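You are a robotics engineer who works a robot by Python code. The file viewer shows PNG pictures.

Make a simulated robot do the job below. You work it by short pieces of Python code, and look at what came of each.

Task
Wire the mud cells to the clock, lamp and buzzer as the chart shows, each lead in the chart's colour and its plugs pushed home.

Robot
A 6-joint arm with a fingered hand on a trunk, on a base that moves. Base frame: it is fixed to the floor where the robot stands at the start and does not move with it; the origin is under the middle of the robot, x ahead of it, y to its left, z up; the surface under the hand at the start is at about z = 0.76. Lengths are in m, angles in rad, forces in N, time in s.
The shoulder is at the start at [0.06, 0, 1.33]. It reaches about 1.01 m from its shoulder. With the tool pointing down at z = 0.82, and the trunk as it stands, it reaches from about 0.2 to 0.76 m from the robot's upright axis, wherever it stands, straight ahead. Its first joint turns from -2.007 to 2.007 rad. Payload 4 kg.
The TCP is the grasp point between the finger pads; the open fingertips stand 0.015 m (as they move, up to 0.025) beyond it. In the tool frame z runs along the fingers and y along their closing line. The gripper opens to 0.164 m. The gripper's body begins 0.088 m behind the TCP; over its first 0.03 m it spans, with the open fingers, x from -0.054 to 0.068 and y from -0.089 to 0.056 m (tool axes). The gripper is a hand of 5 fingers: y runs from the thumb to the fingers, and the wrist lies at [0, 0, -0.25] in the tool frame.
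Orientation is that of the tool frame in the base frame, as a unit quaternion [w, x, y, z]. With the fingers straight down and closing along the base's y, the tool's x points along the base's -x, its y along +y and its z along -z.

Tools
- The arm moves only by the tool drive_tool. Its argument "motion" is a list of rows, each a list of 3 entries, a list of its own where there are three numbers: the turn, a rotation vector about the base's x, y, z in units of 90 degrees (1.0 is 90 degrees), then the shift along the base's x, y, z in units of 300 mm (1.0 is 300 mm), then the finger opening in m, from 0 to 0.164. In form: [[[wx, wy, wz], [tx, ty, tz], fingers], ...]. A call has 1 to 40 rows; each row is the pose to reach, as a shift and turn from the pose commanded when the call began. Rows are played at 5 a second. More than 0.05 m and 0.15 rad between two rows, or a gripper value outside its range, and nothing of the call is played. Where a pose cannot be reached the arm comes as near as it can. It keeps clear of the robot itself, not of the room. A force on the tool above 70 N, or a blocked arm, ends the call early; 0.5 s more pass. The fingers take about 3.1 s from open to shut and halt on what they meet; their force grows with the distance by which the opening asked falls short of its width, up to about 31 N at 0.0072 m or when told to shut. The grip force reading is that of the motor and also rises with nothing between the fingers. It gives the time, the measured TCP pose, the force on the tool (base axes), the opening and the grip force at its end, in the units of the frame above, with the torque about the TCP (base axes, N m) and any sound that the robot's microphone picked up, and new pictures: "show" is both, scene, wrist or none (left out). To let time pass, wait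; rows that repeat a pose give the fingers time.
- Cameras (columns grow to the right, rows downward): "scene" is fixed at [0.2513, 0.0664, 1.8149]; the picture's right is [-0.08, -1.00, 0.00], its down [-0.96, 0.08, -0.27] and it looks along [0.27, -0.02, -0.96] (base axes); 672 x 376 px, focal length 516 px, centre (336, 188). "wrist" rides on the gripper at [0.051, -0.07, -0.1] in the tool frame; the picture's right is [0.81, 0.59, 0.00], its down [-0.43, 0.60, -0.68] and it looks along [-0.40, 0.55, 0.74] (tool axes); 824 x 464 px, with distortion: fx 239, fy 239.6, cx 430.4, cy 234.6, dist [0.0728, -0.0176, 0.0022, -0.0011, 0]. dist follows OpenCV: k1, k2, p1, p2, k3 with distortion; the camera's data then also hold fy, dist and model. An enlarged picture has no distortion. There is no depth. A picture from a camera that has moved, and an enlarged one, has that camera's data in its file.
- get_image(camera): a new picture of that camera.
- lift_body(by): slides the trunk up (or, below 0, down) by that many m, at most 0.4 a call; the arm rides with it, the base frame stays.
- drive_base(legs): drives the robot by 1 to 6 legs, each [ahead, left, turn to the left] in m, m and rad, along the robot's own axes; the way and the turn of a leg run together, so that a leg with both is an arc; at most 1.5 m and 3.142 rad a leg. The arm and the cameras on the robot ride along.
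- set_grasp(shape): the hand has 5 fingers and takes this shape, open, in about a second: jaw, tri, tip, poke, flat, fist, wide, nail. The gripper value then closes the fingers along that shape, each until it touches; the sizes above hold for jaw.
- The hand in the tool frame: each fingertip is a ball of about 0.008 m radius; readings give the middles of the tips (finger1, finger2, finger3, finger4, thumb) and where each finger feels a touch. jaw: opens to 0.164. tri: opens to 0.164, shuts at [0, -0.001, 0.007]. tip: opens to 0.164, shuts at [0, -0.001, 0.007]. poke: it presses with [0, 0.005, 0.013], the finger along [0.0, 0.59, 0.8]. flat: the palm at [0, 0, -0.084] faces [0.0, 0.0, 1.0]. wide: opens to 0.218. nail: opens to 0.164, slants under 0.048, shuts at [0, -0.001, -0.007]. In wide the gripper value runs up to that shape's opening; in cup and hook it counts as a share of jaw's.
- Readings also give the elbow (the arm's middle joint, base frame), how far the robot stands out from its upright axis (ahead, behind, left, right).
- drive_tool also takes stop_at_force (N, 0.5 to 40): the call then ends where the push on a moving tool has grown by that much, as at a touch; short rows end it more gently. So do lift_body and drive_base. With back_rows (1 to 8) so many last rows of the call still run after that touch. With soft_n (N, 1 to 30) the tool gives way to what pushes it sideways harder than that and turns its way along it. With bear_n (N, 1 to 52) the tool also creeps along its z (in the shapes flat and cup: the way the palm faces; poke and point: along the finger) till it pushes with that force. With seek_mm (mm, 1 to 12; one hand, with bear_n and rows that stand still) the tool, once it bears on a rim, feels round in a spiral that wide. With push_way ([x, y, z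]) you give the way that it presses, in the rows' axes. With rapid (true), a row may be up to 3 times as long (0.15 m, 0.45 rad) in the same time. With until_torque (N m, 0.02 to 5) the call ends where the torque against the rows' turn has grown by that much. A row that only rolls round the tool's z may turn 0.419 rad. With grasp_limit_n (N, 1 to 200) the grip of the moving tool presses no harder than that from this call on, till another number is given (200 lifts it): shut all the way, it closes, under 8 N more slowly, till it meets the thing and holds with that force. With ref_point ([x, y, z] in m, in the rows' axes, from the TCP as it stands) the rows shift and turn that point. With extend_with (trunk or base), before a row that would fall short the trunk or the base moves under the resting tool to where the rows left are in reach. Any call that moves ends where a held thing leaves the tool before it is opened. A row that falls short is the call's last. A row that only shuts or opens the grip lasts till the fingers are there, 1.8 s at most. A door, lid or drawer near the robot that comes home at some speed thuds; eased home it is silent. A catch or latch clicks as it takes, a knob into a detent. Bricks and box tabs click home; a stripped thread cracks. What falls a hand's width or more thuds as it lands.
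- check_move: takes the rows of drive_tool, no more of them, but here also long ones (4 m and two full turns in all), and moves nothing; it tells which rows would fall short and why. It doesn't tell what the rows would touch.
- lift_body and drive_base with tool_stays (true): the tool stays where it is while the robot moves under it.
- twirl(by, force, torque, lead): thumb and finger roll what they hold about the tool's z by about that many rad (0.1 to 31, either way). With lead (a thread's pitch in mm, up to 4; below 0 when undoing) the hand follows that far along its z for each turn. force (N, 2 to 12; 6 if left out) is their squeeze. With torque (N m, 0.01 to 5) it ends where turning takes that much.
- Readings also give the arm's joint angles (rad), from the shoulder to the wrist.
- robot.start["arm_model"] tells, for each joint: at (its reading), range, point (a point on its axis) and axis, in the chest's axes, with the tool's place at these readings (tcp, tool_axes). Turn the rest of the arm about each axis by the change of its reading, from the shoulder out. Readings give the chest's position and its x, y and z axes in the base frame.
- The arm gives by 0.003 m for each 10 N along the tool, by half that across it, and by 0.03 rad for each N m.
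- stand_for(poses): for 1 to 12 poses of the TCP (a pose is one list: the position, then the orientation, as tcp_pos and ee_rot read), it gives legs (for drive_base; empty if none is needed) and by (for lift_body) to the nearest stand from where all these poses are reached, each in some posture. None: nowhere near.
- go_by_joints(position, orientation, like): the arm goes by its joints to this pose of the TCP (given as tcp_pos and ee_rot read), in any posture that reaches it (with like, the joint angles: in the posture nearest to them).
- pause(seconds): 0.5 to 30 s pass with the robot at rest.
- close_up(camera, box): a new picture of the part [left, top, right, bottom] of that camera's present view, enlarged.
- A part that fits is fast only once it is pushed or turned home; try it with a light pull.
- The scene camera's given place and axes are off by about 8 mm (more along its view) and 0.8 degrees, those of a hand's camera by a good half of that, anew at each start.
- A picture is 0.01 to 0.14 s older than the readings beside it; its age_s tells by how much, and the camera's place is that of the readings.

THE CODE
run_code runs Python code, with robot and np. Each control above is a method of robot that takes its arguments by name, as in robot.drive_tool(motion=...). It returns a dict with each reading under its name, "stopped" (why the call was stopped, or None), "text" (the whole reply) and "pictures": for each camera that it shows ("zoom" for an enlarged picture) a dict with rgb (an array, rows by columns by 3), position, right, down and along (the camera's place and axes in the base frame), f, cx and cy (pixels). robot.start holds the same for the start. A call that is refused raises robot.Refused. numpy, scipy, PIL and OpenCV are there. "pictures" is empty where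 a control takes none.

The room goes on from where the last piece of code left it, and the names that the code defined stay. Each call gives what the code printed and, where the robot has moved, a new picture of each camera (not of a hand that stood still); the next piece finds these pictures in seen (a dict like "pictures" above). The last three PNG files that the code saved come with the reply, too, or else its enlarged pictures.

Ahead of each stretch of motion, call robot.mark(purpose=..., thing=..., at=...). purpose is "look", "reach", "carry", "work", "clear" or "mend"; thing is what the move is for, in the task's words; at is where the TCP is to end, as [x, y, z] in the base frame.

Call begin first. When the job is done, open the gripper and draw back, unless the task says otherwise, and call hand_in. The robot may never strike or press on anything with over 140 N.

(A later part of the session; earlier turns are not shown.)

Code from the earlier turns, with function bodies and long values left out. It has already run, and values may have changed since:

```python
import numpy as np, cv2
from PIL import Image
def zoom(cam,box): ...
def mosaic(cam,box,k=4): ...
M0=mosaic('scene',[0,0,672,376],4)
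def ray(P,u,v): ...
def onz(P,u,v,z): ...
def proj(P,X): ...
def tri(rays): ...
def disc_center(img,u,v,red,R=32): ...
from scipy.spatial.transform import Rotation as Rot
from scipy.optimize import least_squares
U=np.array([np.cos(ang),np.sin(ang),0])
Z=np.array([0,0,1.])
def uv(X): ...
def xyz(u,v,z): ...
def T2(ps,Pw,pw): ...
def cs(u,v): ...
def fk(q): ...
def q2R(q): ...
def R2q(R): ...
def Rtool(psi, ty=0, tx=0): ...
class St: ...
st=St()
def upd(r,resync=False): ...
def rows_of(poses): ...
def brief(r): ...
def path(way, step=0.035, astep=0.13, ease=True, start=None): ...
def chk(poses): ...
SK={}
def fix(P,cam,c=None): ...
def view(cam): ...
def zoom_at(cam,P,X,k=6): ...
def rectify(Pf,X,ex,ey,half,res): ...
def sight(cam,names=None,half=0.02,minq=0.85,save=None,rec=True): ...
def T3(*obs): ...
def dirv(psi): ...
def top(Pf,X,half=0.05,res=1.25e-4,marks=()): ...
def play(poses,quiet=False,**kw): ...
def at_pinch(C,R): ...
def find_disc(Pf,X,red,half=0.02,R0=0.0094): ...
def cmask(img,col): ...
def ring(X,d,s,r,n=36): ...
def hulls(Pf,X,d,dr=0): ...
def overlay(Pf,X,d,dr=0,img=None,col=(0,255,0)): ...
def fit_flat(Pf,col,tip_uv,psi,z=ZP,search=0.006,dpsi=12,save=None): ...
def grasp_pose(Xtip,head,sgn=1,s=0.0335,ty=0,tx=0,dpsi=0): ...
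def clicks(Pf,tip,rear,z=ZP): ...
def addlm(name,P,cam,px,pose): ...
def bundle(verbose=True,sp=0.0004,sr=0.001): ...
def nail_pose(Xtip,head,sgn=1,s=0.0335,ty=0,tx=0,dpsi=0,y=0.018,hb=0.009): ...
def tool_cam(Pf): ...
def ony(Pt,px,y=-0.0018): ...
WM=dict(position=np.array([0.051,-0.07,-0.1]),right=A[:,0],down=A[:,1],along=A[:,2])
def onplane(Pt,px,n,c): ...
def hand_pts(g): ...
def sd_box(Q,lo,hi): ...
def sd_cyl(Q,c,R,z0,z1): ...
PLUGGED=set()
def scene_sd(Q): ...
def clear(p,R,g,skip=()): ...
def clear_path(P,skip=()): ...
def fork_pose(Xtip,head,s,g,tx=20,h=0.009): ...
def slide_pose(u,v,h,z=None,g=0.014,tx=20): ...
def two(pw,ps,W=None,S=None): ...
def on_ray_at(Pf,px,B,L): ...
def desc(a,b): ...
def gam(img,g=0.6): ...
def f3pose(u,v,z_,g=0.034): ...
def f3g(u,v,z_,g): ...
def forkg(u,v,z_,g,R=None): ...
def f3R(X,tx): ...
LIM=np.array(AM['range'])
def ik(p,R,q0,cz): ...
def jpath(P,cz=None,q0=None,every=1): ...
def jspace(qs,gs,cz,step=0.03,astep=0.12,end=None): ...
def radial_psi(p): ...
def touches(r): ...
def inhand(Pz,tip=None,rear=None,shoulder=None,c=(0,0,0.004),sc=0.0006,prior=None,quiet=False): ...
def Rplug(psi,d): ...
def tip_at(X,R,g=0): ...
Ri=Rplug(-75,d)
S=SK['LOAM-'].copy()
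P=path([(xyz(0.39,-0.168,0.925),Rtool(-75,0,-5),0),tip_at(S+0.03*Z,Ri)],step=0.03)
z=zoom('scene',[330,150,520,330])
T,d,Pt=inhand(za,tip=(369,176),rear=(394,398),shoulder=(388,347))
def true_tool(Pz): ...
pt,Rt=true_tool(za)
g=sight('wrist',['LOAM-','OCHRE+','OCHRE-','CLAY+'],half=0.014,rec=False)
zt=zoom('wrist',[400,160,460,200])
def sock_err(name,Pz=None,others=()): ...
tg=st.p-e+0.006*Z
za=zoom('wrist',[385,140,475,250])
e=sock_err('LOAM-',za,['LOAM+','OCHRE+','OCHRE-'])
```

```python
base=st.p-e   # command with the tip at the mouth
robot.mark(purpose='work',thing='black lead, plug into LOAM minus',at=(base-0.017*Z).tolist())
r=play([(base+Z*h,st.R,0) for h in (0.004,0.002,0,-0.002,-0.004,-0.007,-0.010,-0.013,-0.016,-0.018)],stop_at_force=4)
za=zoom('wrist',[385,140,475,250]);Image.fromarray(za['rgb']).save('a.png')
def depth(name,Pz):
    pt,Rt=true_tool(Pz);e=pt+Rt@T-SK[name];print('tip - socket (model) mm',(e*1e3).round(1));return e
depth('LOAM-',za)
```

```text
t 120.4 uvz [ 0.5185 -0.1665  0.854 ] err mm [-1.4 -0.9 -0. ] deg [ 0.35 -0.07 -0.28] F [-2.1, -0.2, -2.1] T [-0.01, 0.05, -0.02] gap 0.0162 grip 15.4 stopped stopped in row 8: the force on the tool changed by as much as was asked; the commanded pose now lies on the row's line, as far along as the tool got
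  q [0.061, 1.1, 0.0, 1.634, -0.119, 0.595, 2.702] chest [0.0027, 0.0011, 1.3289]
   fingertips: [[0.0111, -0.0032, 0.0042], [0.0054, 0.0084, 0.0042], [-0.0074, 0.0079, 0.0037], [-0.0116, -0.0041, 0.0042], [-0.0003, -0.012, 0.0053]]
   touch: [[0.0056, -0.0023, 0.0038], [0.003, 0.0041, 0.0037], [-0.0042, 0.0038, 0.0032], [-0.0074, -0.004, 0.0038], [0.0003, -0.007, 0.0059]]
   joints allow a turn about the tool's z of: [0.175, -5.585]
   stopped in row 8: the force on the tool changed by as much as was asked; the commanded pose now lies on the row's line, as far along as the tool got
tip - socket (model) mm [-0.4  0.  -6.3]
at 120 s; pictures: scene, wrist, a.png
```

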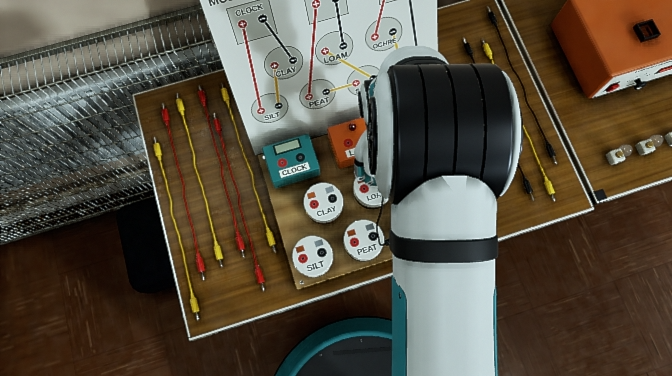

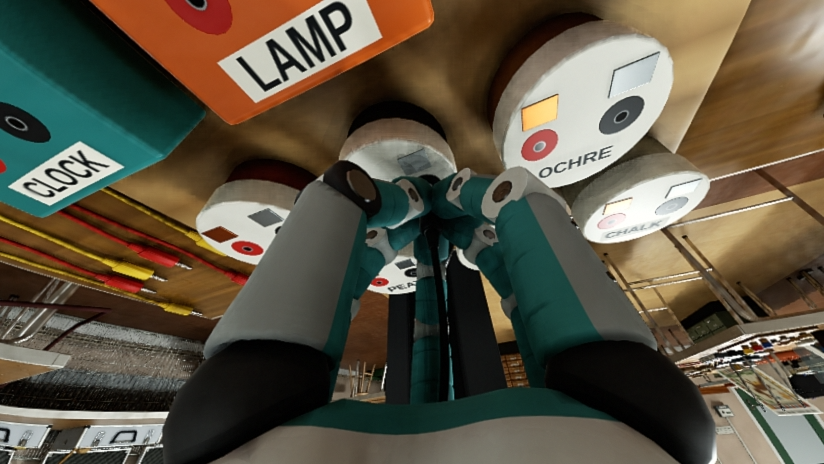

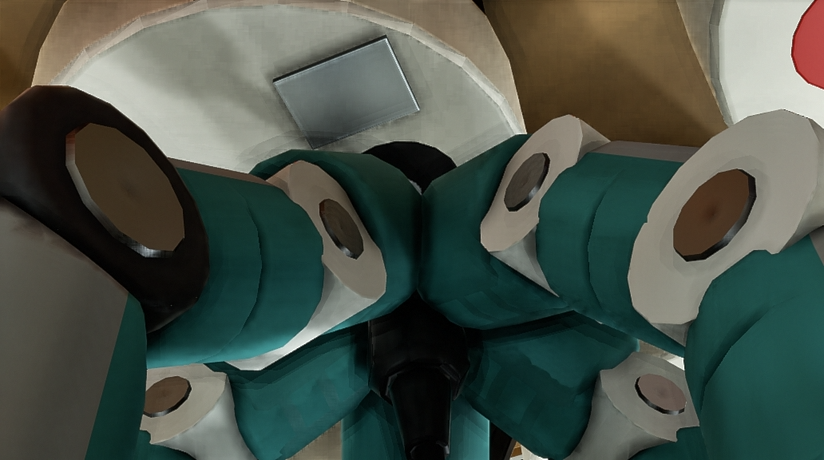

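```python
p0=st.p.copy()
r=play([(p0-Z*h,st.R,0) for h in (0.002,0.005,0.008,0.010,0.012,0.0135,0.015)],stop_at_force=22,grasp_limit_n=22)
za=zoom('wrist',[385,140,475,250]);Image.fromarray(gam(za['rgb'],0.7)).save('a.png');depth('LOAM-',za)
```

```text
t 122.3 uvz [ 0.5191 -0.166   0.8463] err mm [-0.9 -0.2  7.3] deg [ 0.35 -0.07 -0.28] F [-7.2, -1.8, 17.6] T [0.03, 0.01, -0.02] gap 0.0171 grip 22.2 stopped None
  q [0.061, 1.124, 0.0, 1.613, -0.119, 0.592, 2.704] chest [0.0004, 0.0, 1.329]
   fingertips: [[0.0096, -0.0025, 0.0034], [0.0045, 0.0091, 0.0041], [-0.0077, 0.0087, 0.003], [-0.0123, -0.0031, 0.0045], [-0.0006, -0.0108, 0.004]]
   touch: [[0.006, -0.001, 0.0032], [0.003, 0.0047, 0.0043], [-0.0036, 0.0056, 0.0027], [-0.0065, -0.0016, 0.0049], [-0.0004, -0.0053, 0.0043]]
   joints allow a turn about the tool's z of: [0.175, -5.585]
tip - socket (model) mm [ -0.3  -1.  -15.1]
at 122 s; pictures: scene, wrist, a.png
```

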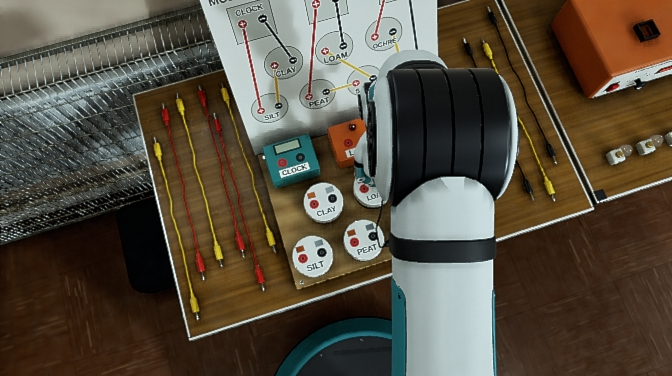

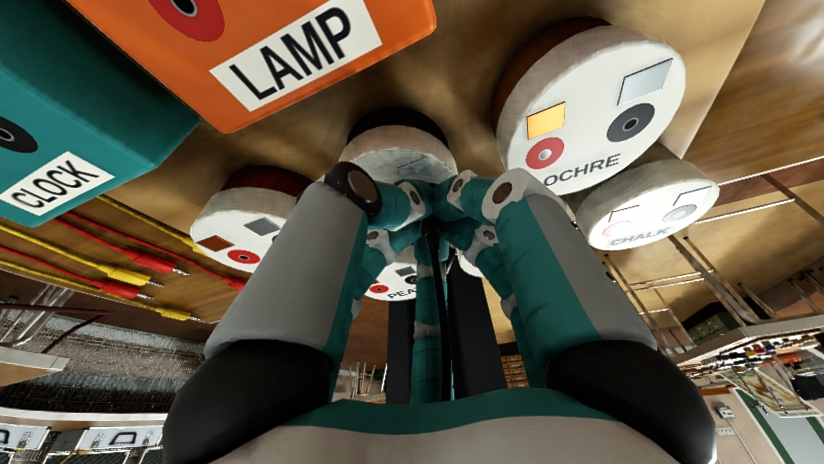

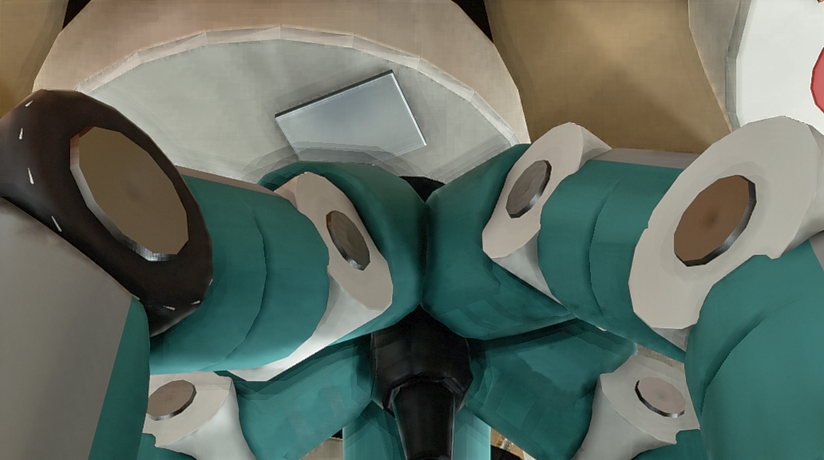

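```python
zq=zoom('wrist',[395,195,475,275]);Image.fromarray(gam(zq['rgb'],0.55)).save('b.png')
p0=st.p.copy()
r=play([(p0+np.array([-0.002,-0.0005,-0.001]),st.R,0),(p0+np.array([-0.0025,-0.0006,-0.002]),st.R,0),(p0+np.array([-0.0025,-0.0006,-0.002]),st.R,0)])
za=zoom('wrist',[395,195,475,275]);Image.fromarray(gam(za['rgb'],0.55)).save('a.png');depth('LOAM-',za)
```

```text
t 123.0 uvz [ 0.5184 -0.1658  0.841 ] err mm [0.9 0.4 4. ] deg [ 0.35 -0.07 -0.28] F [-2.9, -0.3, 11.2] T [0.0, -0.02, -0.04] gap 0.0171 grip 21.9 stopped None
  q [0.061, 1.131, 0.0, 1.611, -0.12, 0.583, 2.704] chest [0.001, 0.0009, 1.3298]
   fingertips: [[0.0096, -0.0022, 0.0042], [0.0045, 0.0091, 0.0041], [-0.0077, 0.0087, 0.003], [-0.0123, -0.0031, 0.0045], [-0.0006, -0.0108, 0.004]]
   touch: [[0.0067, -0.0019, 0.0047], [0.0033, 0.0042, 0.0034], [-0.0044, 0.0046, 0.0028], [-0.0067, -0.0025, 0.004], [0.0, -0.0072, 0.0054]]
   joints allow a turn about the tool's z of: [0.175, -5.585]
   heard: snap
tip - socket (model) mm [  0.7  -0.4 -20.1]
at 123 s; pictures: scene, wrist, b.png, a.png
```

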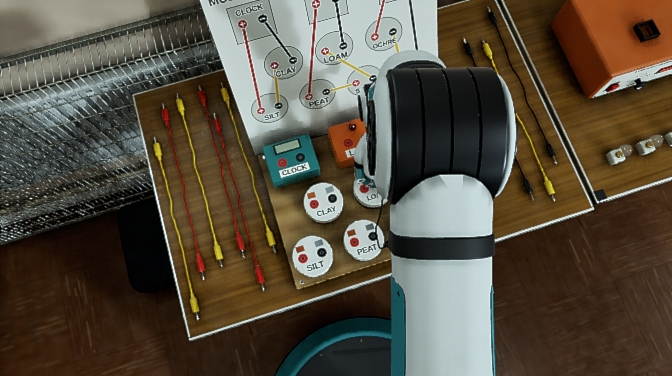

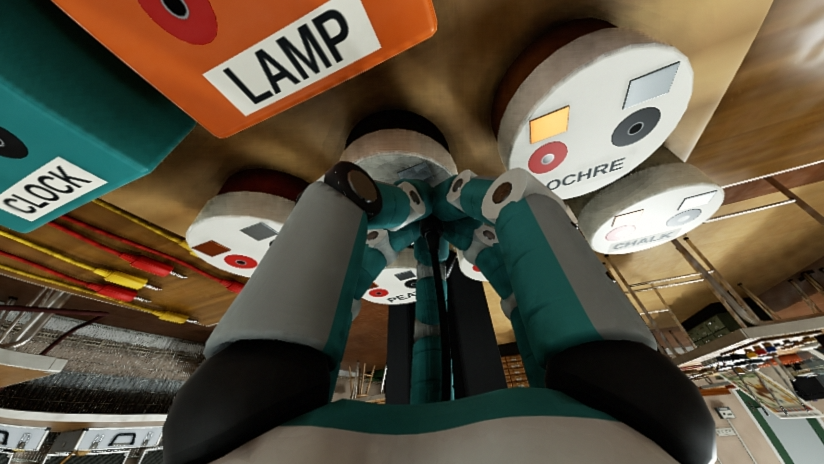

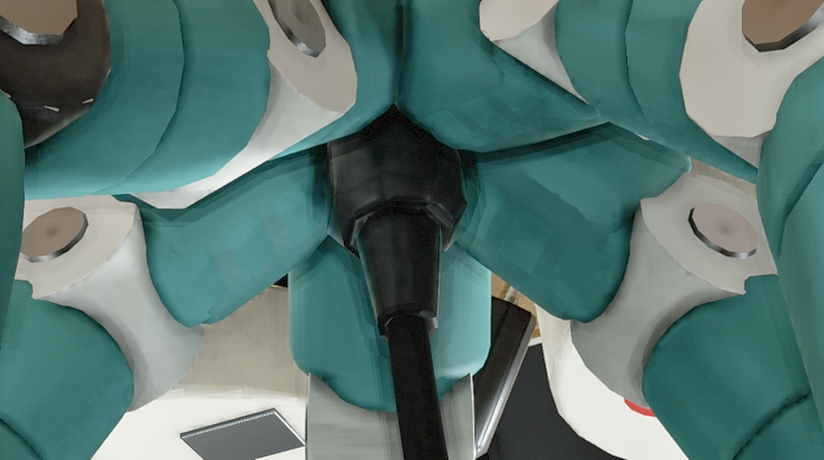

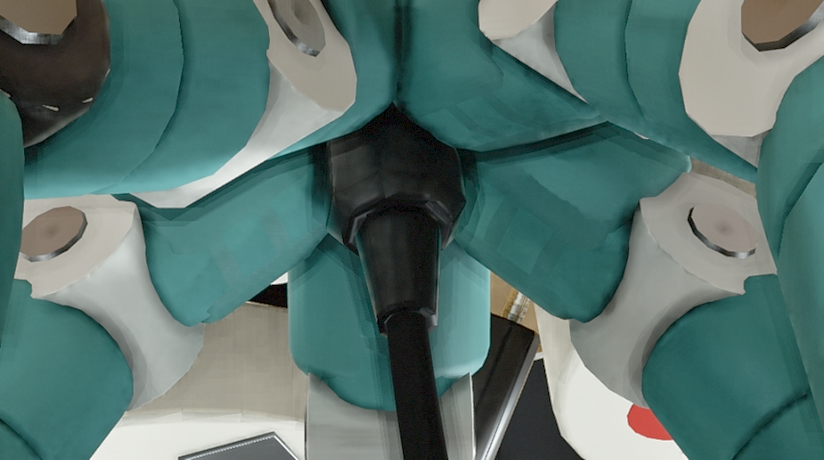

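```python
p0=st.p.copy()
r=play([(p0+Z*0.003,st.R,0),(p0+Z*0.006,st.R,0),(p0+Z*0.006,st.R,0),(p0+Z*0.006,st.R,0)])
za=zoom('wrist',[395,195,475,275]);depth('LOAM-',za)
```

```text
t 123.9 uvz [ 0.5176 -0.166   0.8417] err mm [ 0.1 -0.  -1.3] deg [ 0.45 -0.13 -0.29] F [1.8, 1.0, -3.2] T [0.01, -0.09, -0.01] gap 0.017 grip 21.9 stopped None
  q [0.063, 1.122, 0.0, 1.625, -0.12, 0.576, 2.704] chest [0.003, 0.0011, 1.3291]
   mean force: [1.04, 0.44, -2.24]
   fingertips: [[0.0096, -0.0022, 0.0042], [0.0061, 0.0074, 0.0044], [-0.0077, 0.0087, 0.003], [-0.0109, -0.0033, 0.0043], [0.0002, -0.0121, 0.0036]]
   touch: [[0.0052, -0.0024, 0.0041], [0.0035, 0.005, 0.0042], [-0.0037, 0.0051, 0.0025], [-0.0073, -0.0029, 0.004], [-0.0003, -0.0069, 0.005]]
   joints allow a turn about the tool's z of: [0.175, -5.585]
tip - socket (model) mm [  0.6  -1.2 -18.1]
at 124 s; pictures: scene, wrist, 358_zoom.png
```

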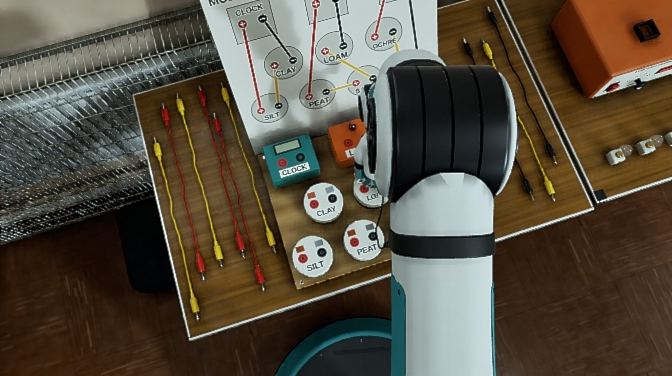

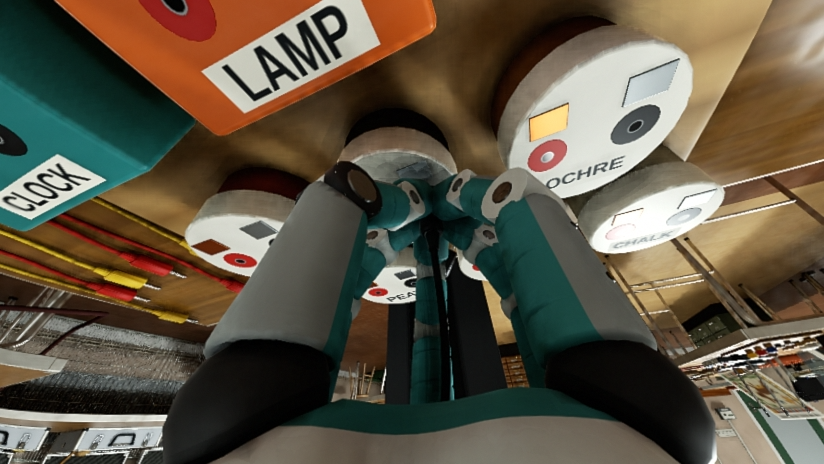

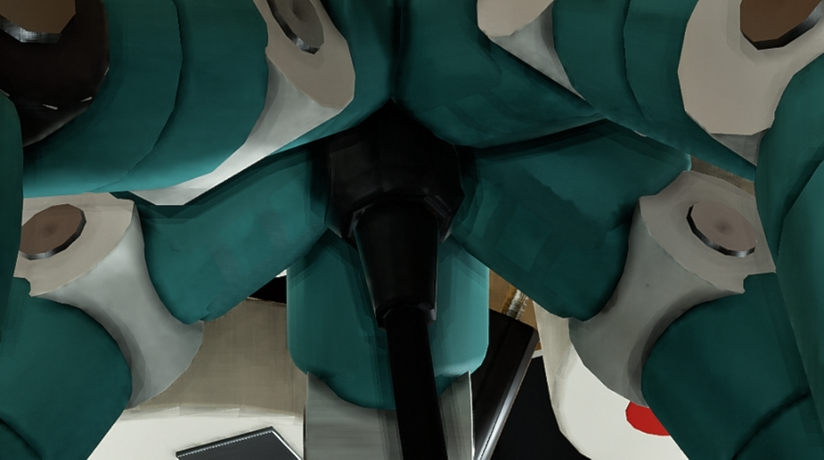

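```python
PLUGGED.add('LOAM-')
p0=st.p-0.0012*Z;R0=st.R
robot.mark(purpose='clear',thing='black lead, plug in LOAM minus',at=xyz(0.50,-0.20,1.0).tolist())
P=[(p0,R0,0.036)]+path([(p0+0.04*Z+0.004*U,R0,0.04),(p0+0.13*Z+0.01*U,Rtool(-70),0.05),(xyz(0.47,-0.27,1.03),Rtool(-20),0.06),(xyz(0.36,-0.30,1.02),Rtool(40),0.06)],step=0.035,start=(p0,R0,0.036))
chk(P)
r=play(P,grasp_limit_n=200)
z=zoom('scene',[320,130,500,300]);Image.fromarray(gam(z['rgb'],0.8)).save('c.png')
g=sight('wrist',save='b.png')
```

```text
every row is in reach
fingertips at the last pose, as now bent (base frame): [[0.421, -0.202, 1.016], [0.428, -0.212, 1.016], [0.421, -0.223, 1.017], [0.409, -0.219, 1.016], [0.408, -0.205, 1.016]]
t 128.6 uvz [ 0.3595 -0.2998  1.0206] err mm [-0.6  0.1  0.6] deg [-0.15  0.31 -0.23] F [-0.2, 0.1, 0.0] T [-0.01, 0.01, -0.01] gap 0.0591 grip 0.1 stopped None
  q [0.532, 0.508, 0.0, 2.187, -0.016, 0.447, 0.134] chest [0.0015, -0.0004, 1.3294]
   fingertips: [[0.036, -0.0119, 0.0071], [0.0229, 0.0311, 0.0065], [-0.0222, 0.0307, 0.0069], [-0.0359, -0.0125, 0.0069], [0.0011, -0.038, 0.0074]]
   joints allow a turn about the tool's z of: [2.793, -3.142]
BUZZER+ d(uv) mm [-0.8 -1.1] R 9.41 q 1.0 | BUZZER- d(uv) mm [-0.8 -1.2] R 9.44 q 1.0 | OCHRE+ d(uv) mm [-0.8 -0.9] R 9.42 q 1.0 | OCHRE- d(uv) mm [-0.8 -1. ] R 9.4 q 1.0 | CHALK+ d(uv) mm [-1.  -0.8] R 9.4 q 1.0 |
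at 129 s; pictures: scene, wrist, c.png, b.png
```

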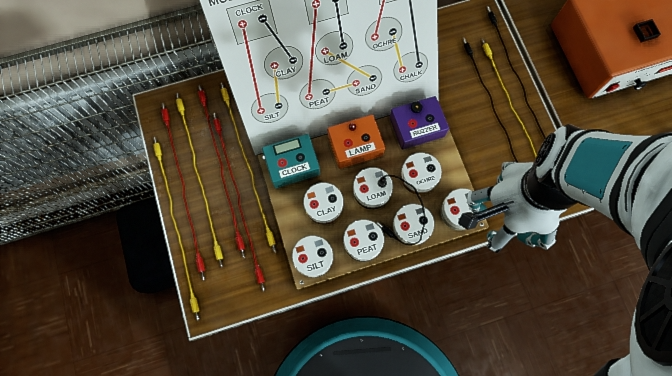

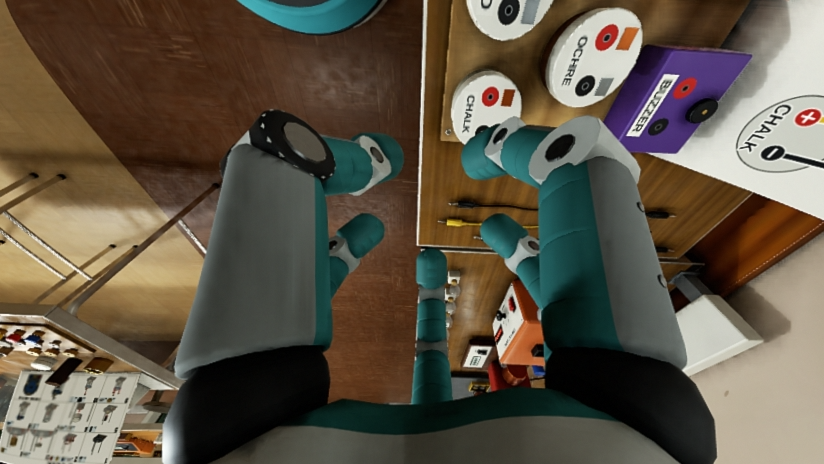

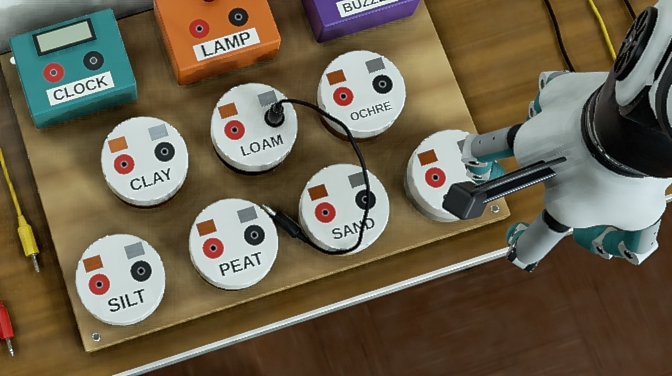

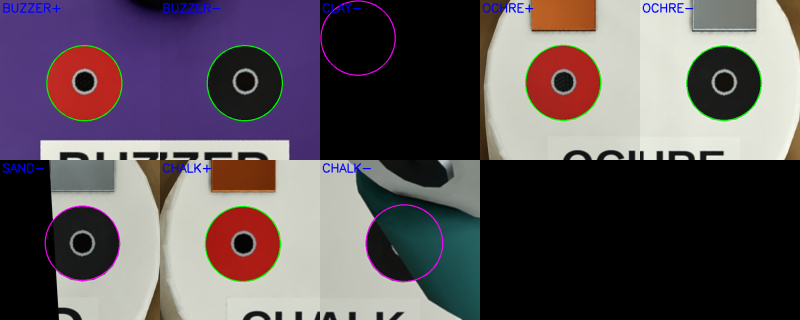

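```python
zS=zoom('scene',[355,165,467,255]);Image.fromarray(gam(zS['rgb'],0.8)).save('c.png')
robot.mark(purpose='reach',thing='black lead, cord near the second plug',at=xyz(0.42,-0.225,0.87).tolist())
P=path([(xyz(0.40,-0.225,0.975),Rtool(88,0,22),0.06)],step=0.03);chk(P)
r=play(P)
za=zoom('wrist',[300,60,640,330]);Image.fromarray(gam(za['rgb'],0.8)).save('a.png')
g=sight('wrist',[k for k in SK if k not in PLUGGED])
```

```text
every row is in reach
fingertips at the last pose, as now bent (base frame): [[0.42, -0.097, 0.973], [0.461, -0.102, 0.956], [0.47, -0.147, 0.957], [0.433, -0.168, 0.973], [0.403, -0.137, 0.983]]
t 130.9 uvz [ 0.3992 -0.2264  0.9763] err mm [-0.4 -1.6  1.3] deg [-0.37  0.09 -0.04] F [0.5, 0.6, 0.6] T [-0.05, -0.05, 0.0] gap 0.0591 grip 0.0 stopped None
  q [0.232, 0.77, 0.0, 1.927, -0.222, 0.808, -0.239] chest [0.0021, 0.0004, 1.33]
   fingertips: [[0.036, -0.0119, 0.0071], [0.0229, 0.0311, 0.0065], [-0.0222, 0.0307, 0.0069], [-0.0359, -0.0125, 0.0069], [0.0011, -0.038, 0.0074]]
   joints allow a turn about the tool's z of: [3.142, -2.793]
CLOCK- d(uv) mm [-0.7  1.6] R 9.48 q 1.0 | BUZZER+ d(uv) mm [-0.8  0.8] R 9.44 q 1.0 | BUZZER- d(uv) mm [-0.8  0.6] R 9.46 q 1.0 | CLAY+ d(uv) mm [-1.1  1.5] R 9.44 q 1.0 | CLAY- d(uv) mm [-1.1  1.4] R 9.43 q 1.0 | OCHRE- d(uv) mm [-1.1  0.8] R 9.4 q 1.0 | SILT- d(uv) mm [-1.5  1.4] R 9.42 q 1.0 | PEAT+ d(uv) mm [-1.5  1.2] R 9.42 q 1.0 | CHALK+ d(uv) mm [-1.4  0.7] R 9.41 q 1.0 | CHALK- d(uv) mm [-1.4  0.7] R 9.39 q 1.0 |
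at 131 s; pictures: scene, wrist, c.png, a.png
```

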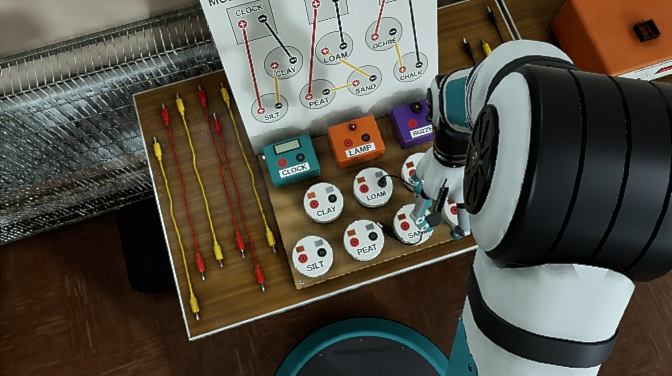

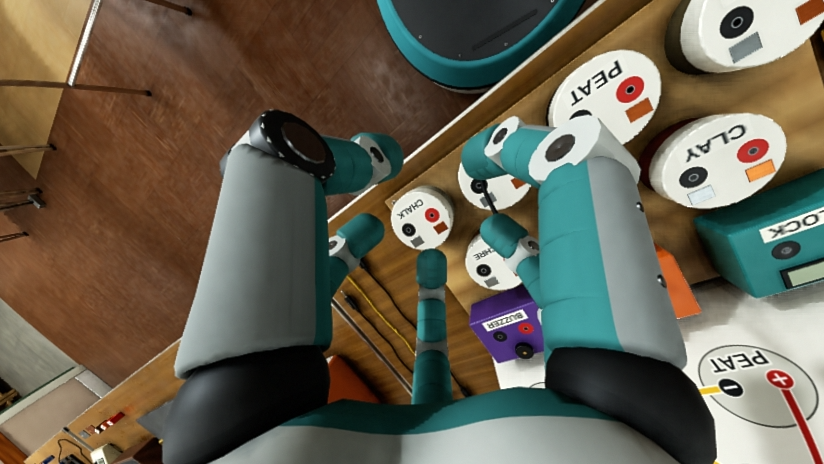

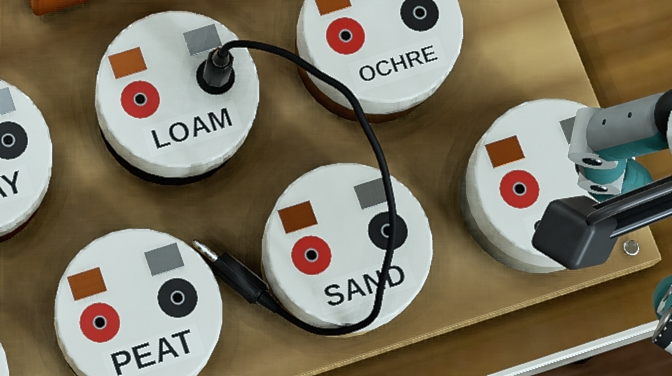

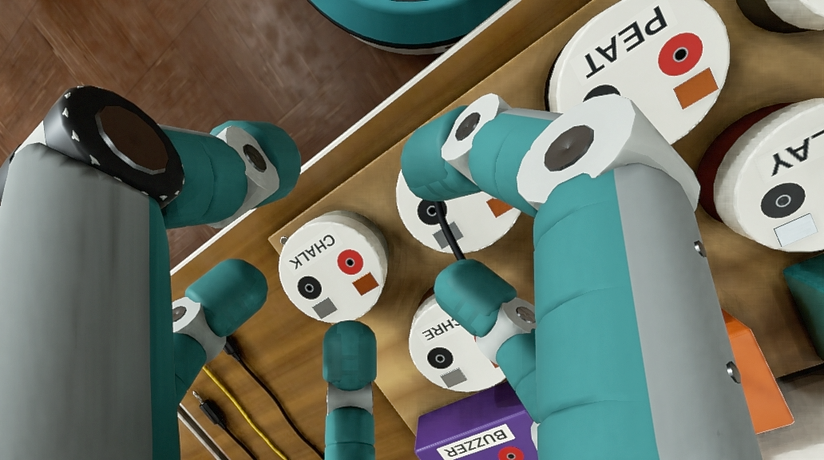

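```python
import inspect, time
print({k:np.round(uv(v),4).tolist() for k,v in SK.items()})
```

```text
{'CLOCK+': [0.6191, 0.0131, 0.8221], 'CLOCK-': [0.6192, -0.0248, 0.8221], 'LAMP+': [0.6194, -0.1267, 0.8221], 'LAMP-': [0.6195, -0.1646, 0.8221], 'BUZZER+': [0.6198, -0.2665, 0.8221], 'BUZZER-': [0.6199, -0.3045, 0.8221], 'CLAY+': [0.5173, -0.023, 0.822], 'CLAY-': [0.5174, -0.061, 0.822], 'LOAM+': [0.5176, -0.1269, 0.822], 'LOAM-': [0.5177, -0.1648, 0.822], 'OCHRE+': [0.5178, -0.2307, 0.822], 'OCHRE-': [0.5179, -0.2686, 0.822], 'SILT+': [0.4214, 0.0287, 0.822], 'SILT-': [0.4215, -0.0092, 0.822], 'PEAT+': [0.4216, -0.0751, 0.822], 'PEAT-': [0.4217, -0.113, 0.822], 'SAND+': [0.4218, -0.179, 0.822], 'SAND-': [0.4219, -0.2169, 0.822], 'CHALK+': [0.4221, -0.2828, 0.822], 'CHALK-': [0.4221, -0.3208, 0.822]}
at 131 s; pictures: none, as the robot has not moved
```

```python
from PIL import Image
S=view('scene');W=view('wrist')
Image.fromarray(S['rgb']).resize((1344,752),Image.LANCZOS).save('s.png');Image.fromarray(W['rgb']).resize((1236,696),Image.LANCZOS).save('w.png')
Image.fromarray(M0['rgb']).resize((1344,752),Image.LANCZOS).save('m0.png')
```

```text
at 131 s; pictures: s.png, w.png, m0.png
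```

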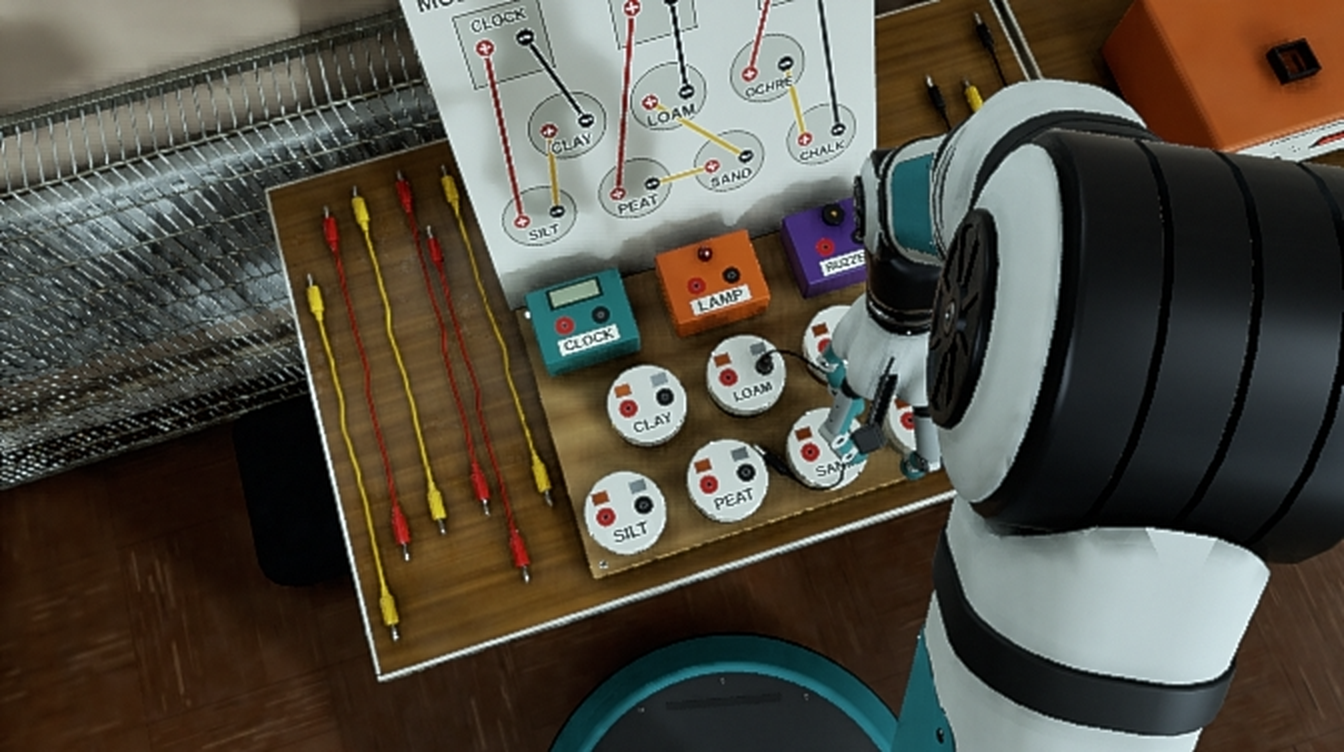

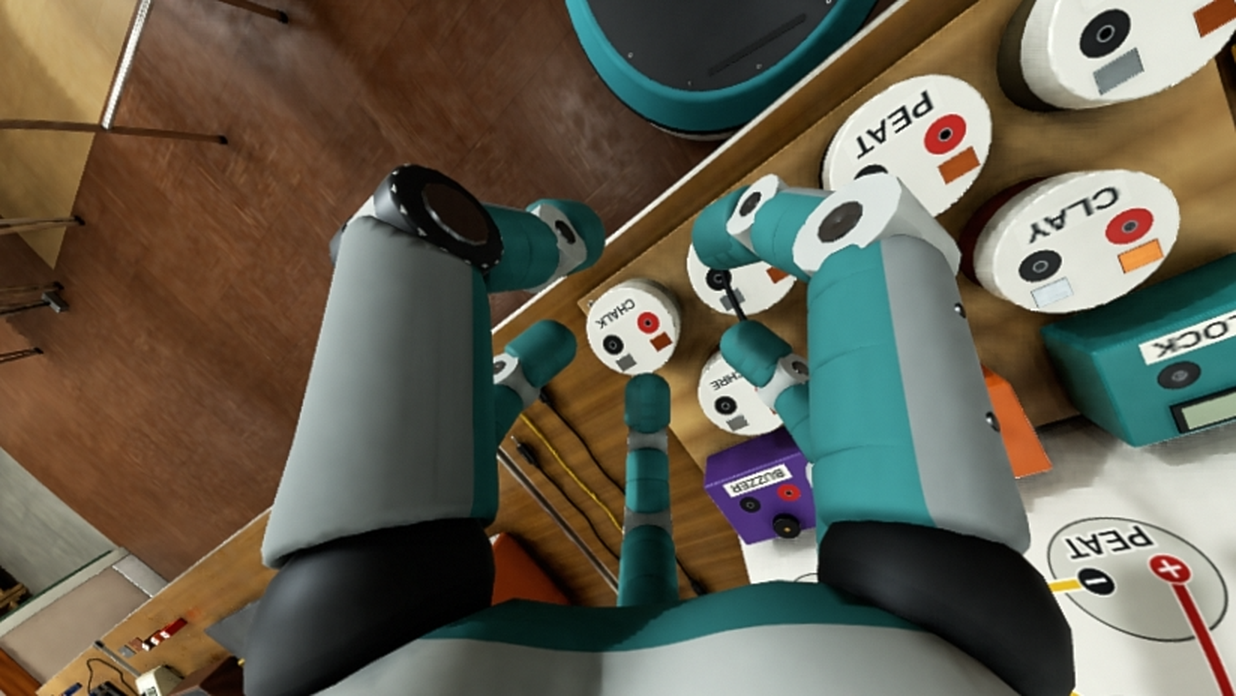

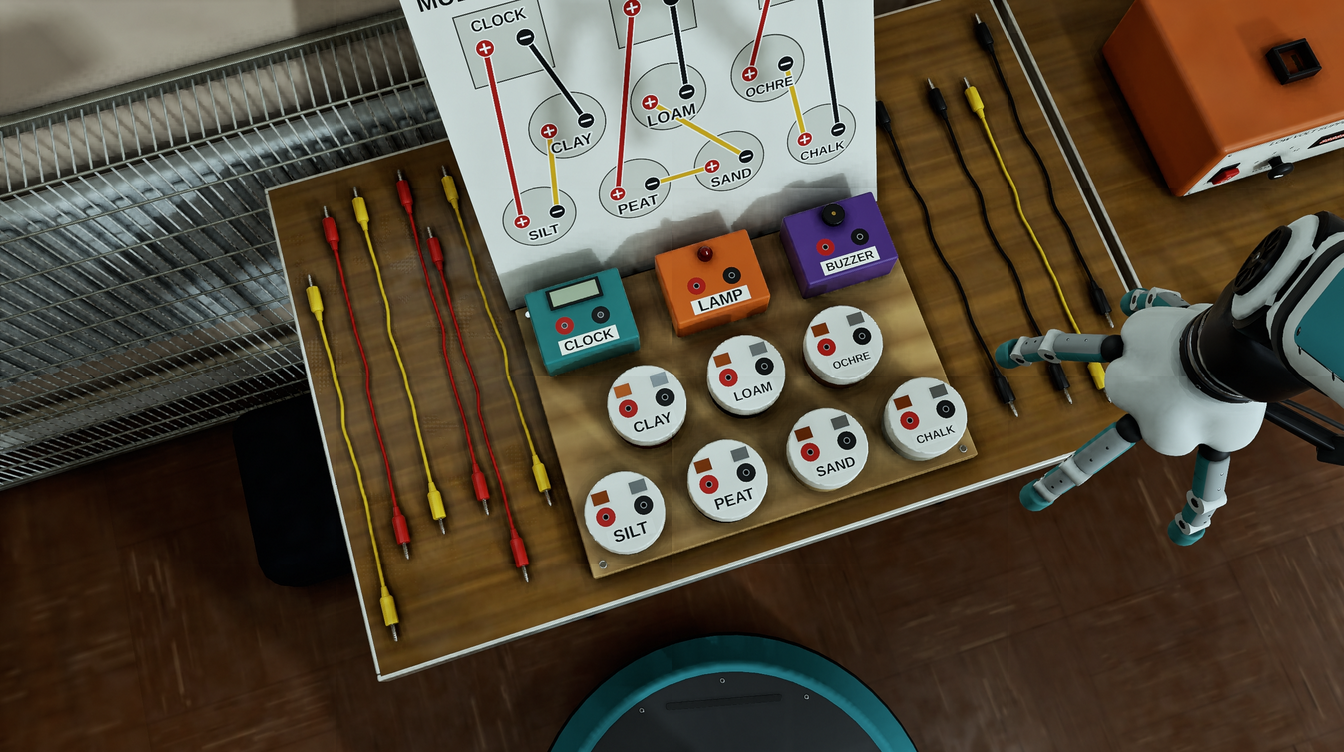

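```python
zS=zoom('scene',[355,165,467,255]);za=zoom('wrist',[440,130,560,250])
Image.fromarray(zS['rgb']).resize((zS['rgb'].shape[1]*2,zS['rgb'].shape[0]*2),Image.LANCZOS).save('a.png');Image.fromarray(za['rgb']).resize((za['rgb'].shape[1]*2,za['rgb'].shape[0]*2),Image.LANCZOS).save('b.png')
print(zS['rgb'].shape,za['rgb'].shape)
print(st.last['text'])
```

```text
(376, 672, 3) (460, 824, 3)
clock: 130.9
tcp_pos: [0.4398, -0.1312, 0.9763]
ee_rot: [-0.12, 0.625, 0.756, -0.15]
force: [0.5, 0.6, 0.6]
torque: [-0.05, -0.05, 0.0]
finger_gap: 0.0591
finger_force: 0.0
shape: jaw
fingertips: [[0.036, -0.0119, 0.0071], [0.0229, 0.0311, 0.0065], [-0.0222, 0.0307, 0.0069], [-0.0359, -0.0125, 0.0069], [0.0011, -0.038, 0.0074]]
joint angles: [0.232, 0.77, 0.0, 1.927, -0.222, 0.808, -0.239]
elbow: [0.3269, -0.0617, 1.5566]
joints allow a turn about the tool's z of: [3.142, -2.793]
trunk travel left (down, up): [-0.858, 0.132]
robot x, y, heading: [0.0017, 0.0022, 0.003]
stands out: [0.583, 0.308, 0.308, 0.308]
chest position: [0.0021, 0.0004, 1.33]
chest axes: [[1.0, 0.0, -0.0017], [0.0, 1.0, -0.0003], [0.0017, 0.0003, 1.0]]
at 131 s; pictures: a.png, b.png
```

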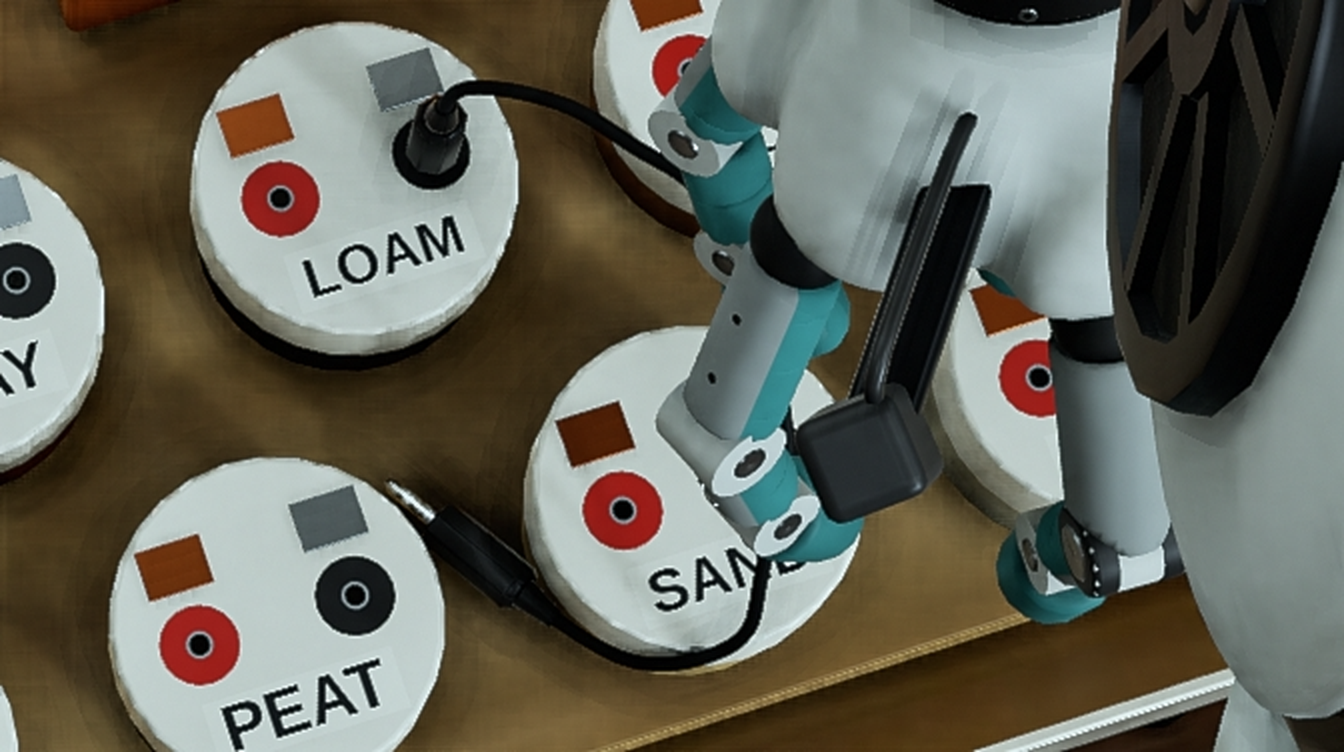

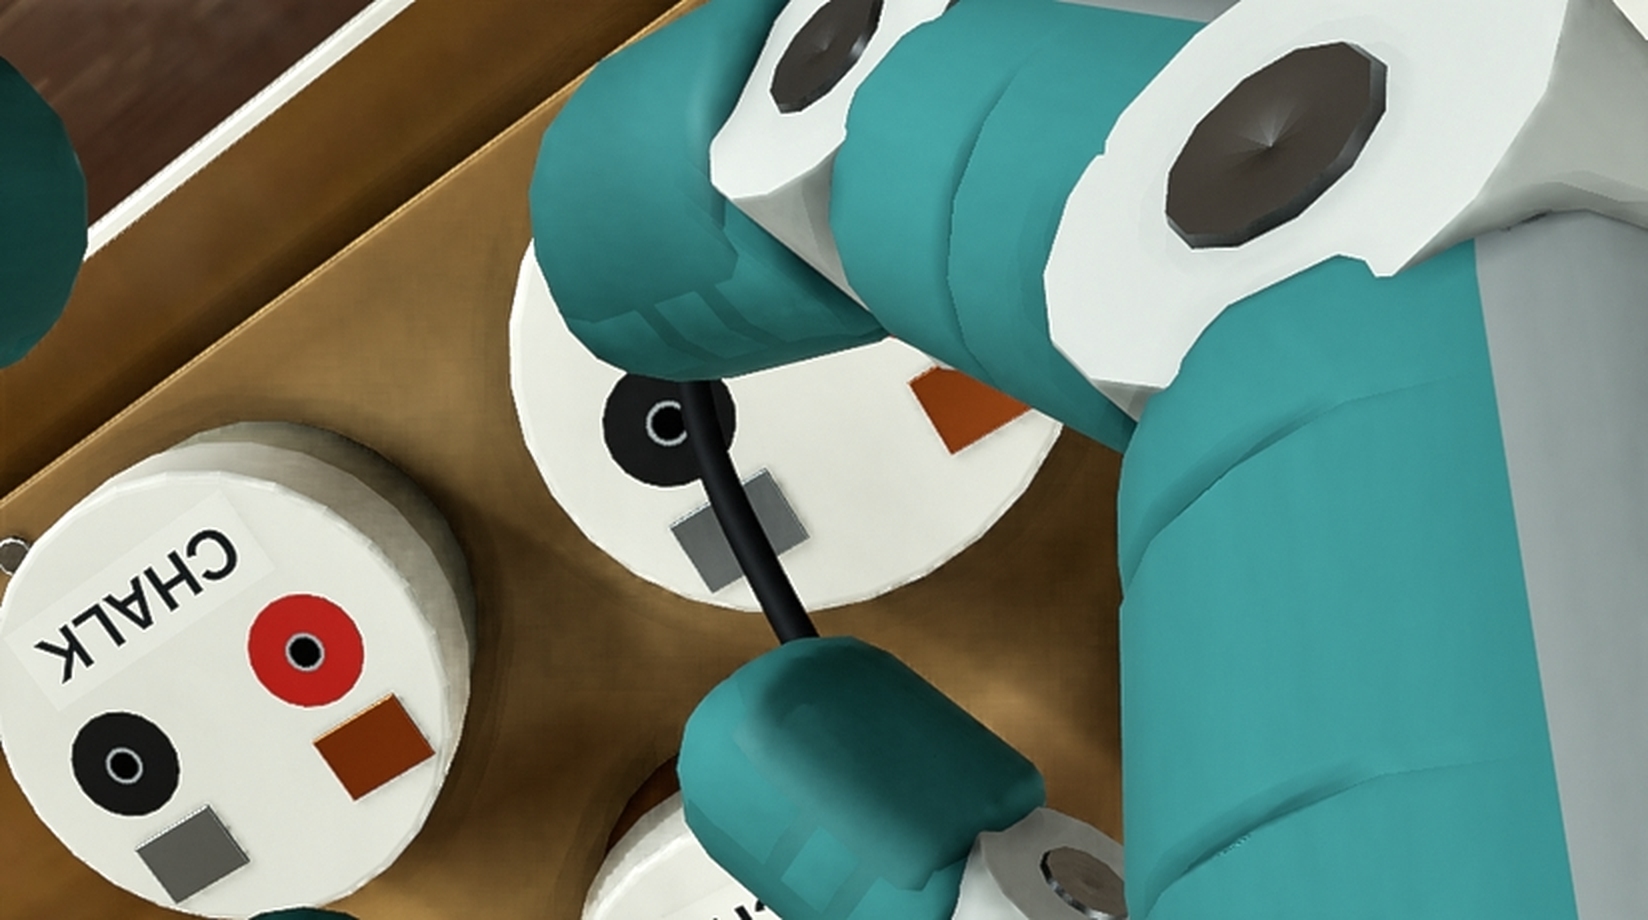

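```python
from scipy.interpolate import CubicSpline
cp=np.array([(222,50),(245,43),(290,56),(340,88),(375,140),(392,200),(390,240),(381,285),(372,316),(345,331),(315,331),(290,317),(277,307)],float)
s_=np.r_[0,np.cumsum(np.linalg.norm(np.diff(cp,axis=0),axis=1))];cs=CubicSpline(s_,cp)(np.linspace(0,s_[-1],300))
for pw in [(350,193),(360,240),(380,285),(398,317)]:
    o=[T3((za,'wrist',pw),(zS,'scene',tuple(c))) for c in cs];e=np.array([x[1][0] for x in o])
    idx=[i for i in range(1,299) if e[i]<=e[i-1] and e[i]<=e[i+1] and e[i]<0.002]
    print(pw,[(cs[i].round(0),uv(o[i][0]).round(4)) for i in idx])
Sf=fix(zS,'scene')
a=onz(Sf,195,243,0.777)
print('tip',uv(a),[desc(a,b) for b in on_ray_at(Sf,(277,307),a,0.055)])
```

```text
(350, 193) [(array([390., 238.]), array([ 0.4076, -0.2009,  0.8913])), (array([390., 240.]), array([ 0.4077, -0.2012,  0.8884]))]
(360, 240) [(array([392., 216.]), array([ 0.4152, -0.2029,  0.9012]))]
(380, 285) [(array([391., 195.]), array([ 0.4211, -0.2017,  0.918 ]))]
(398, 317) [(array([389., 181.]), array([ 0.4256, -0.2007,  0.9273]))]
tip [ 0.4519 -0.1355  0.777 ] ['tip [ 0.4519 -0.1355  0.777 ] rear [ 0.4131 -0.167   0.7539] len 0.0550 droop -24.8 head 39.1', 'tip [ 0.4519 -0.1355  0.777 ] rear [ 0.407  -0.1596  0.7979] len 0.0550 droop 22.3 head 28.3']
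at 131 s; pictures: none, as the robot has not moved
```

```python
from scipy.spatial import cKDTree
def dens(px,n=400):
    px=np.array(px,float);s=np.r_[0,np.cumsum(np.linalg.norm(np.diff(px,axis=0),axis=1))]
    return (CubicSpline(s,px) if len(px)>2 else (lambda t:px[0]+np.outer(t/s[-1],px[1]-px[0])))(np.linspace(0,s[-1],n))
def rod_fit(X0,L,a,ta,b,tb,obs,wb=1.0,grav=0.0,wL=1.0):
    # obs: list of (calibrated picture, clicked pixels on the cord)
    N=len(X0);h=L/(N-1)
    def res(x):
        X=x.reshape(-1,3);D=np.diff(X,axis=0);l=np.linalg.norm(D,axis=1);t=D/l[:,None]
        tt=np.vstack(([ta] if ta is not None else [])+[t]+([tb] if tb is not None else []))
        o=[(X[0]-a)/0.0005,(X[-1]-b)/0.002,(l-l.mean())/0.0002,[(l.sum()-L)/0.004*wL],np.diff(tt,axis=0).ravel()/0.15*wb,np.diff(tt,2,axis=0).ravel()/0.08*wb]
        Y=CubicSpline(np.arange(N),X)(np.linspace(0,N-1,150))
        for P,px in obs:
            q=proj(P,Y);A,B=q[:-1],q[1:];dd=B-A
            for c in np.array(px,float):
                tt_=np.clip(((c-A)*dd).sum(1)/((dd*dd).sum(1)+1e-9),0,1);e=A+tt_[:,None]*dd-c;i=(e*e).sum(1).argmin()
                o.append(e[i]/P['f']*np.linalg.norm(Y[i]-P['position'])/0.0007)
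        return np.concatenate(o)
    s=least_squares(res,np.array(X0).ravel(),x_scale=0.005,max_nfev=60);return s.x.reshape(-1,3),s.cost
a0=SK['LOAM-']+0.037*Z;tipA=onz(Sf,195,243,0.777);relA=on_ray_at(Sf,(277,307),tipA,0.055)[1];tb=(tipA-relA)/0.055
zs=np.interp(np.linspace(0,1,len(cp)),[0,.1,.3,.5,.7,.85,1],[0.86,0.89,0.92,0.9,0.85,0.82,0.8])
X0=np.array([onz(Sf,*c,z) for c,z in zip(cp,zs)]);X0=dens(X0,25)
Wf=fix(za,'wrist')
for L in (0.294,):
    X,c=rod_fit(X0,L,a0,Z,relA,tb,[(Sf,cp[1:-1]),(Wf,[(350,193),(360,240),(380,285),(398,317)])]);print(L,c);print(uv(X).round(3))
print(uv(Wf['position']))
```

```text
0.294 24.43613338688418
[[ 0.518 -0.165  0.859]
 [ 0.516 -0.166  0.871]
 [ 0.514 -0.168  0.883]
 [ 0.509 -0.172  0.894]
 [ 0.503 -0.176  0.903]
 [ 0.496 -0.181  0.912]
 [ 0.487 -0.186  0.919]
 [ 0.478 -0.192  0.923]
 [ 0.467 -0.196  0.926]
 [ 0.455 -0.2    0.926]
 [ 0.443 -0.202  0.924]
 [ 0.432 -0.203  0.92 ]
 [ 0.421 -0.202  0.914]
 [ 0.412 -0.201  0.906]
 [ 0.403 -0.198  0.898]
 [ 0.396 -0.195  0.888]
 [ 0.39  -0.193  0.878]
 [ 0.385 -0.19   0.867]
 [ 0.382 -0.187  0.856]
 [ 0.381 -0.183  0.844]
 [ 0.382 -0.179  0.833]
 [ 0.385 -0.174  0.822]
 [ 0.39  -0.169  0.812]
 [ 0.398 -0.164  0.804]
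 [ 0.407 -0.159  0.797]]
[ 0.3757 -0.1754  1.0922]
at 131 s; pictures: none, as the robot has not moved
```

```python
zp=zoom('scene',[180,230,290,325]);Image.fromarray(zp['rgb']).resize((1344,752),Image.LANCZOS).save('a.png')
Rl=Rtool(76,0,18);C=xyz(0.391,-0.193,0.879)
def ring_at(C,R,g): return (C-R@np.array([0,0,0.006]),R,g)
P1=path([ring_at(xyz(0.400,-0.197,0.935),Rtool(78,0,19),0.058),ring_at(C,Rl,0.05)],step=0.03)
clear_path(P1);q=jpath(P1,every=0)
e=ring_at(xyz(0.25,-0.175,0.895),Rtool(88,0,50),0.014)
P2=path([ring_at(xyz(0.33,-0.185,0.90),Rtool(82,0,35),0.014),e],start=ring_at(C,Rl,0.014),step=0.025)
clear_path(P2);q=jpath(P2,q0=q,every=2);chk(P1+P2);print(LIM)
```

```text
min clearance (0.0388, 'SAND', 'f2.0', 4) of 5 rows
max dq 0.07 max e 0.0002 min margin 0.62
min clearance (0.0482, 'SAND', 'f2.0', 0) of 7 rows
0 [ 0.22  0.96  1.91 -0.14  0.64 -0.1 ] dq 0.07 e 0.0000 margin 0.66 elbow [ 0.34 -0.15  1.5 ] wrist [ 0.47 -0.21  1.12]
2 [ 0.21  0.99  1.89 -0.21  0.85 -0.1 ] dq 0.09 e 0.0000 margin 0.56 elbow [ 0.35 -0.15  1.49] wrist [ 0.48 -0.21  1.11]
4 [ 0.19  1.05  1.89 -0.29  0.96 -0.08] dq 0.05 e 0.0000 margin 0.45 elbow [ 0.36 -0.15  1.47] wrist [ 0.46 -0.19  1.08]
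6 [ 0.18  1.1   1.91 -0.34  0.99 -0.06] dq 0.02 e 0.0002 margin 0.42 elbow [ 0.36 -0.15  1.46] wrist [ 0.45 -0.18  1.06]
max dq 0.12 max e 0.0002 min margin 0.42
every row is in reach
fingertips at the last pose, as now bent (base frame): [[0.267, -0.081, 0.903], [0.297, -0.089, 0.87], [0.306, -0.133, 0.871], [0.281, -0.152, 0.904], [0.258, -0.119, 0.923]]
[[-1.9548  1.9548]
 [-0.3142  2.7053]
 [ 0.      0.    ]
 [ 0.0349  2.5656]
 [-2.8623  2.8623]
 [-1.4137  1.4137]
 [-3.002   3.002 ]]
at 131 s; pictures: scene, wrist, a.png
```

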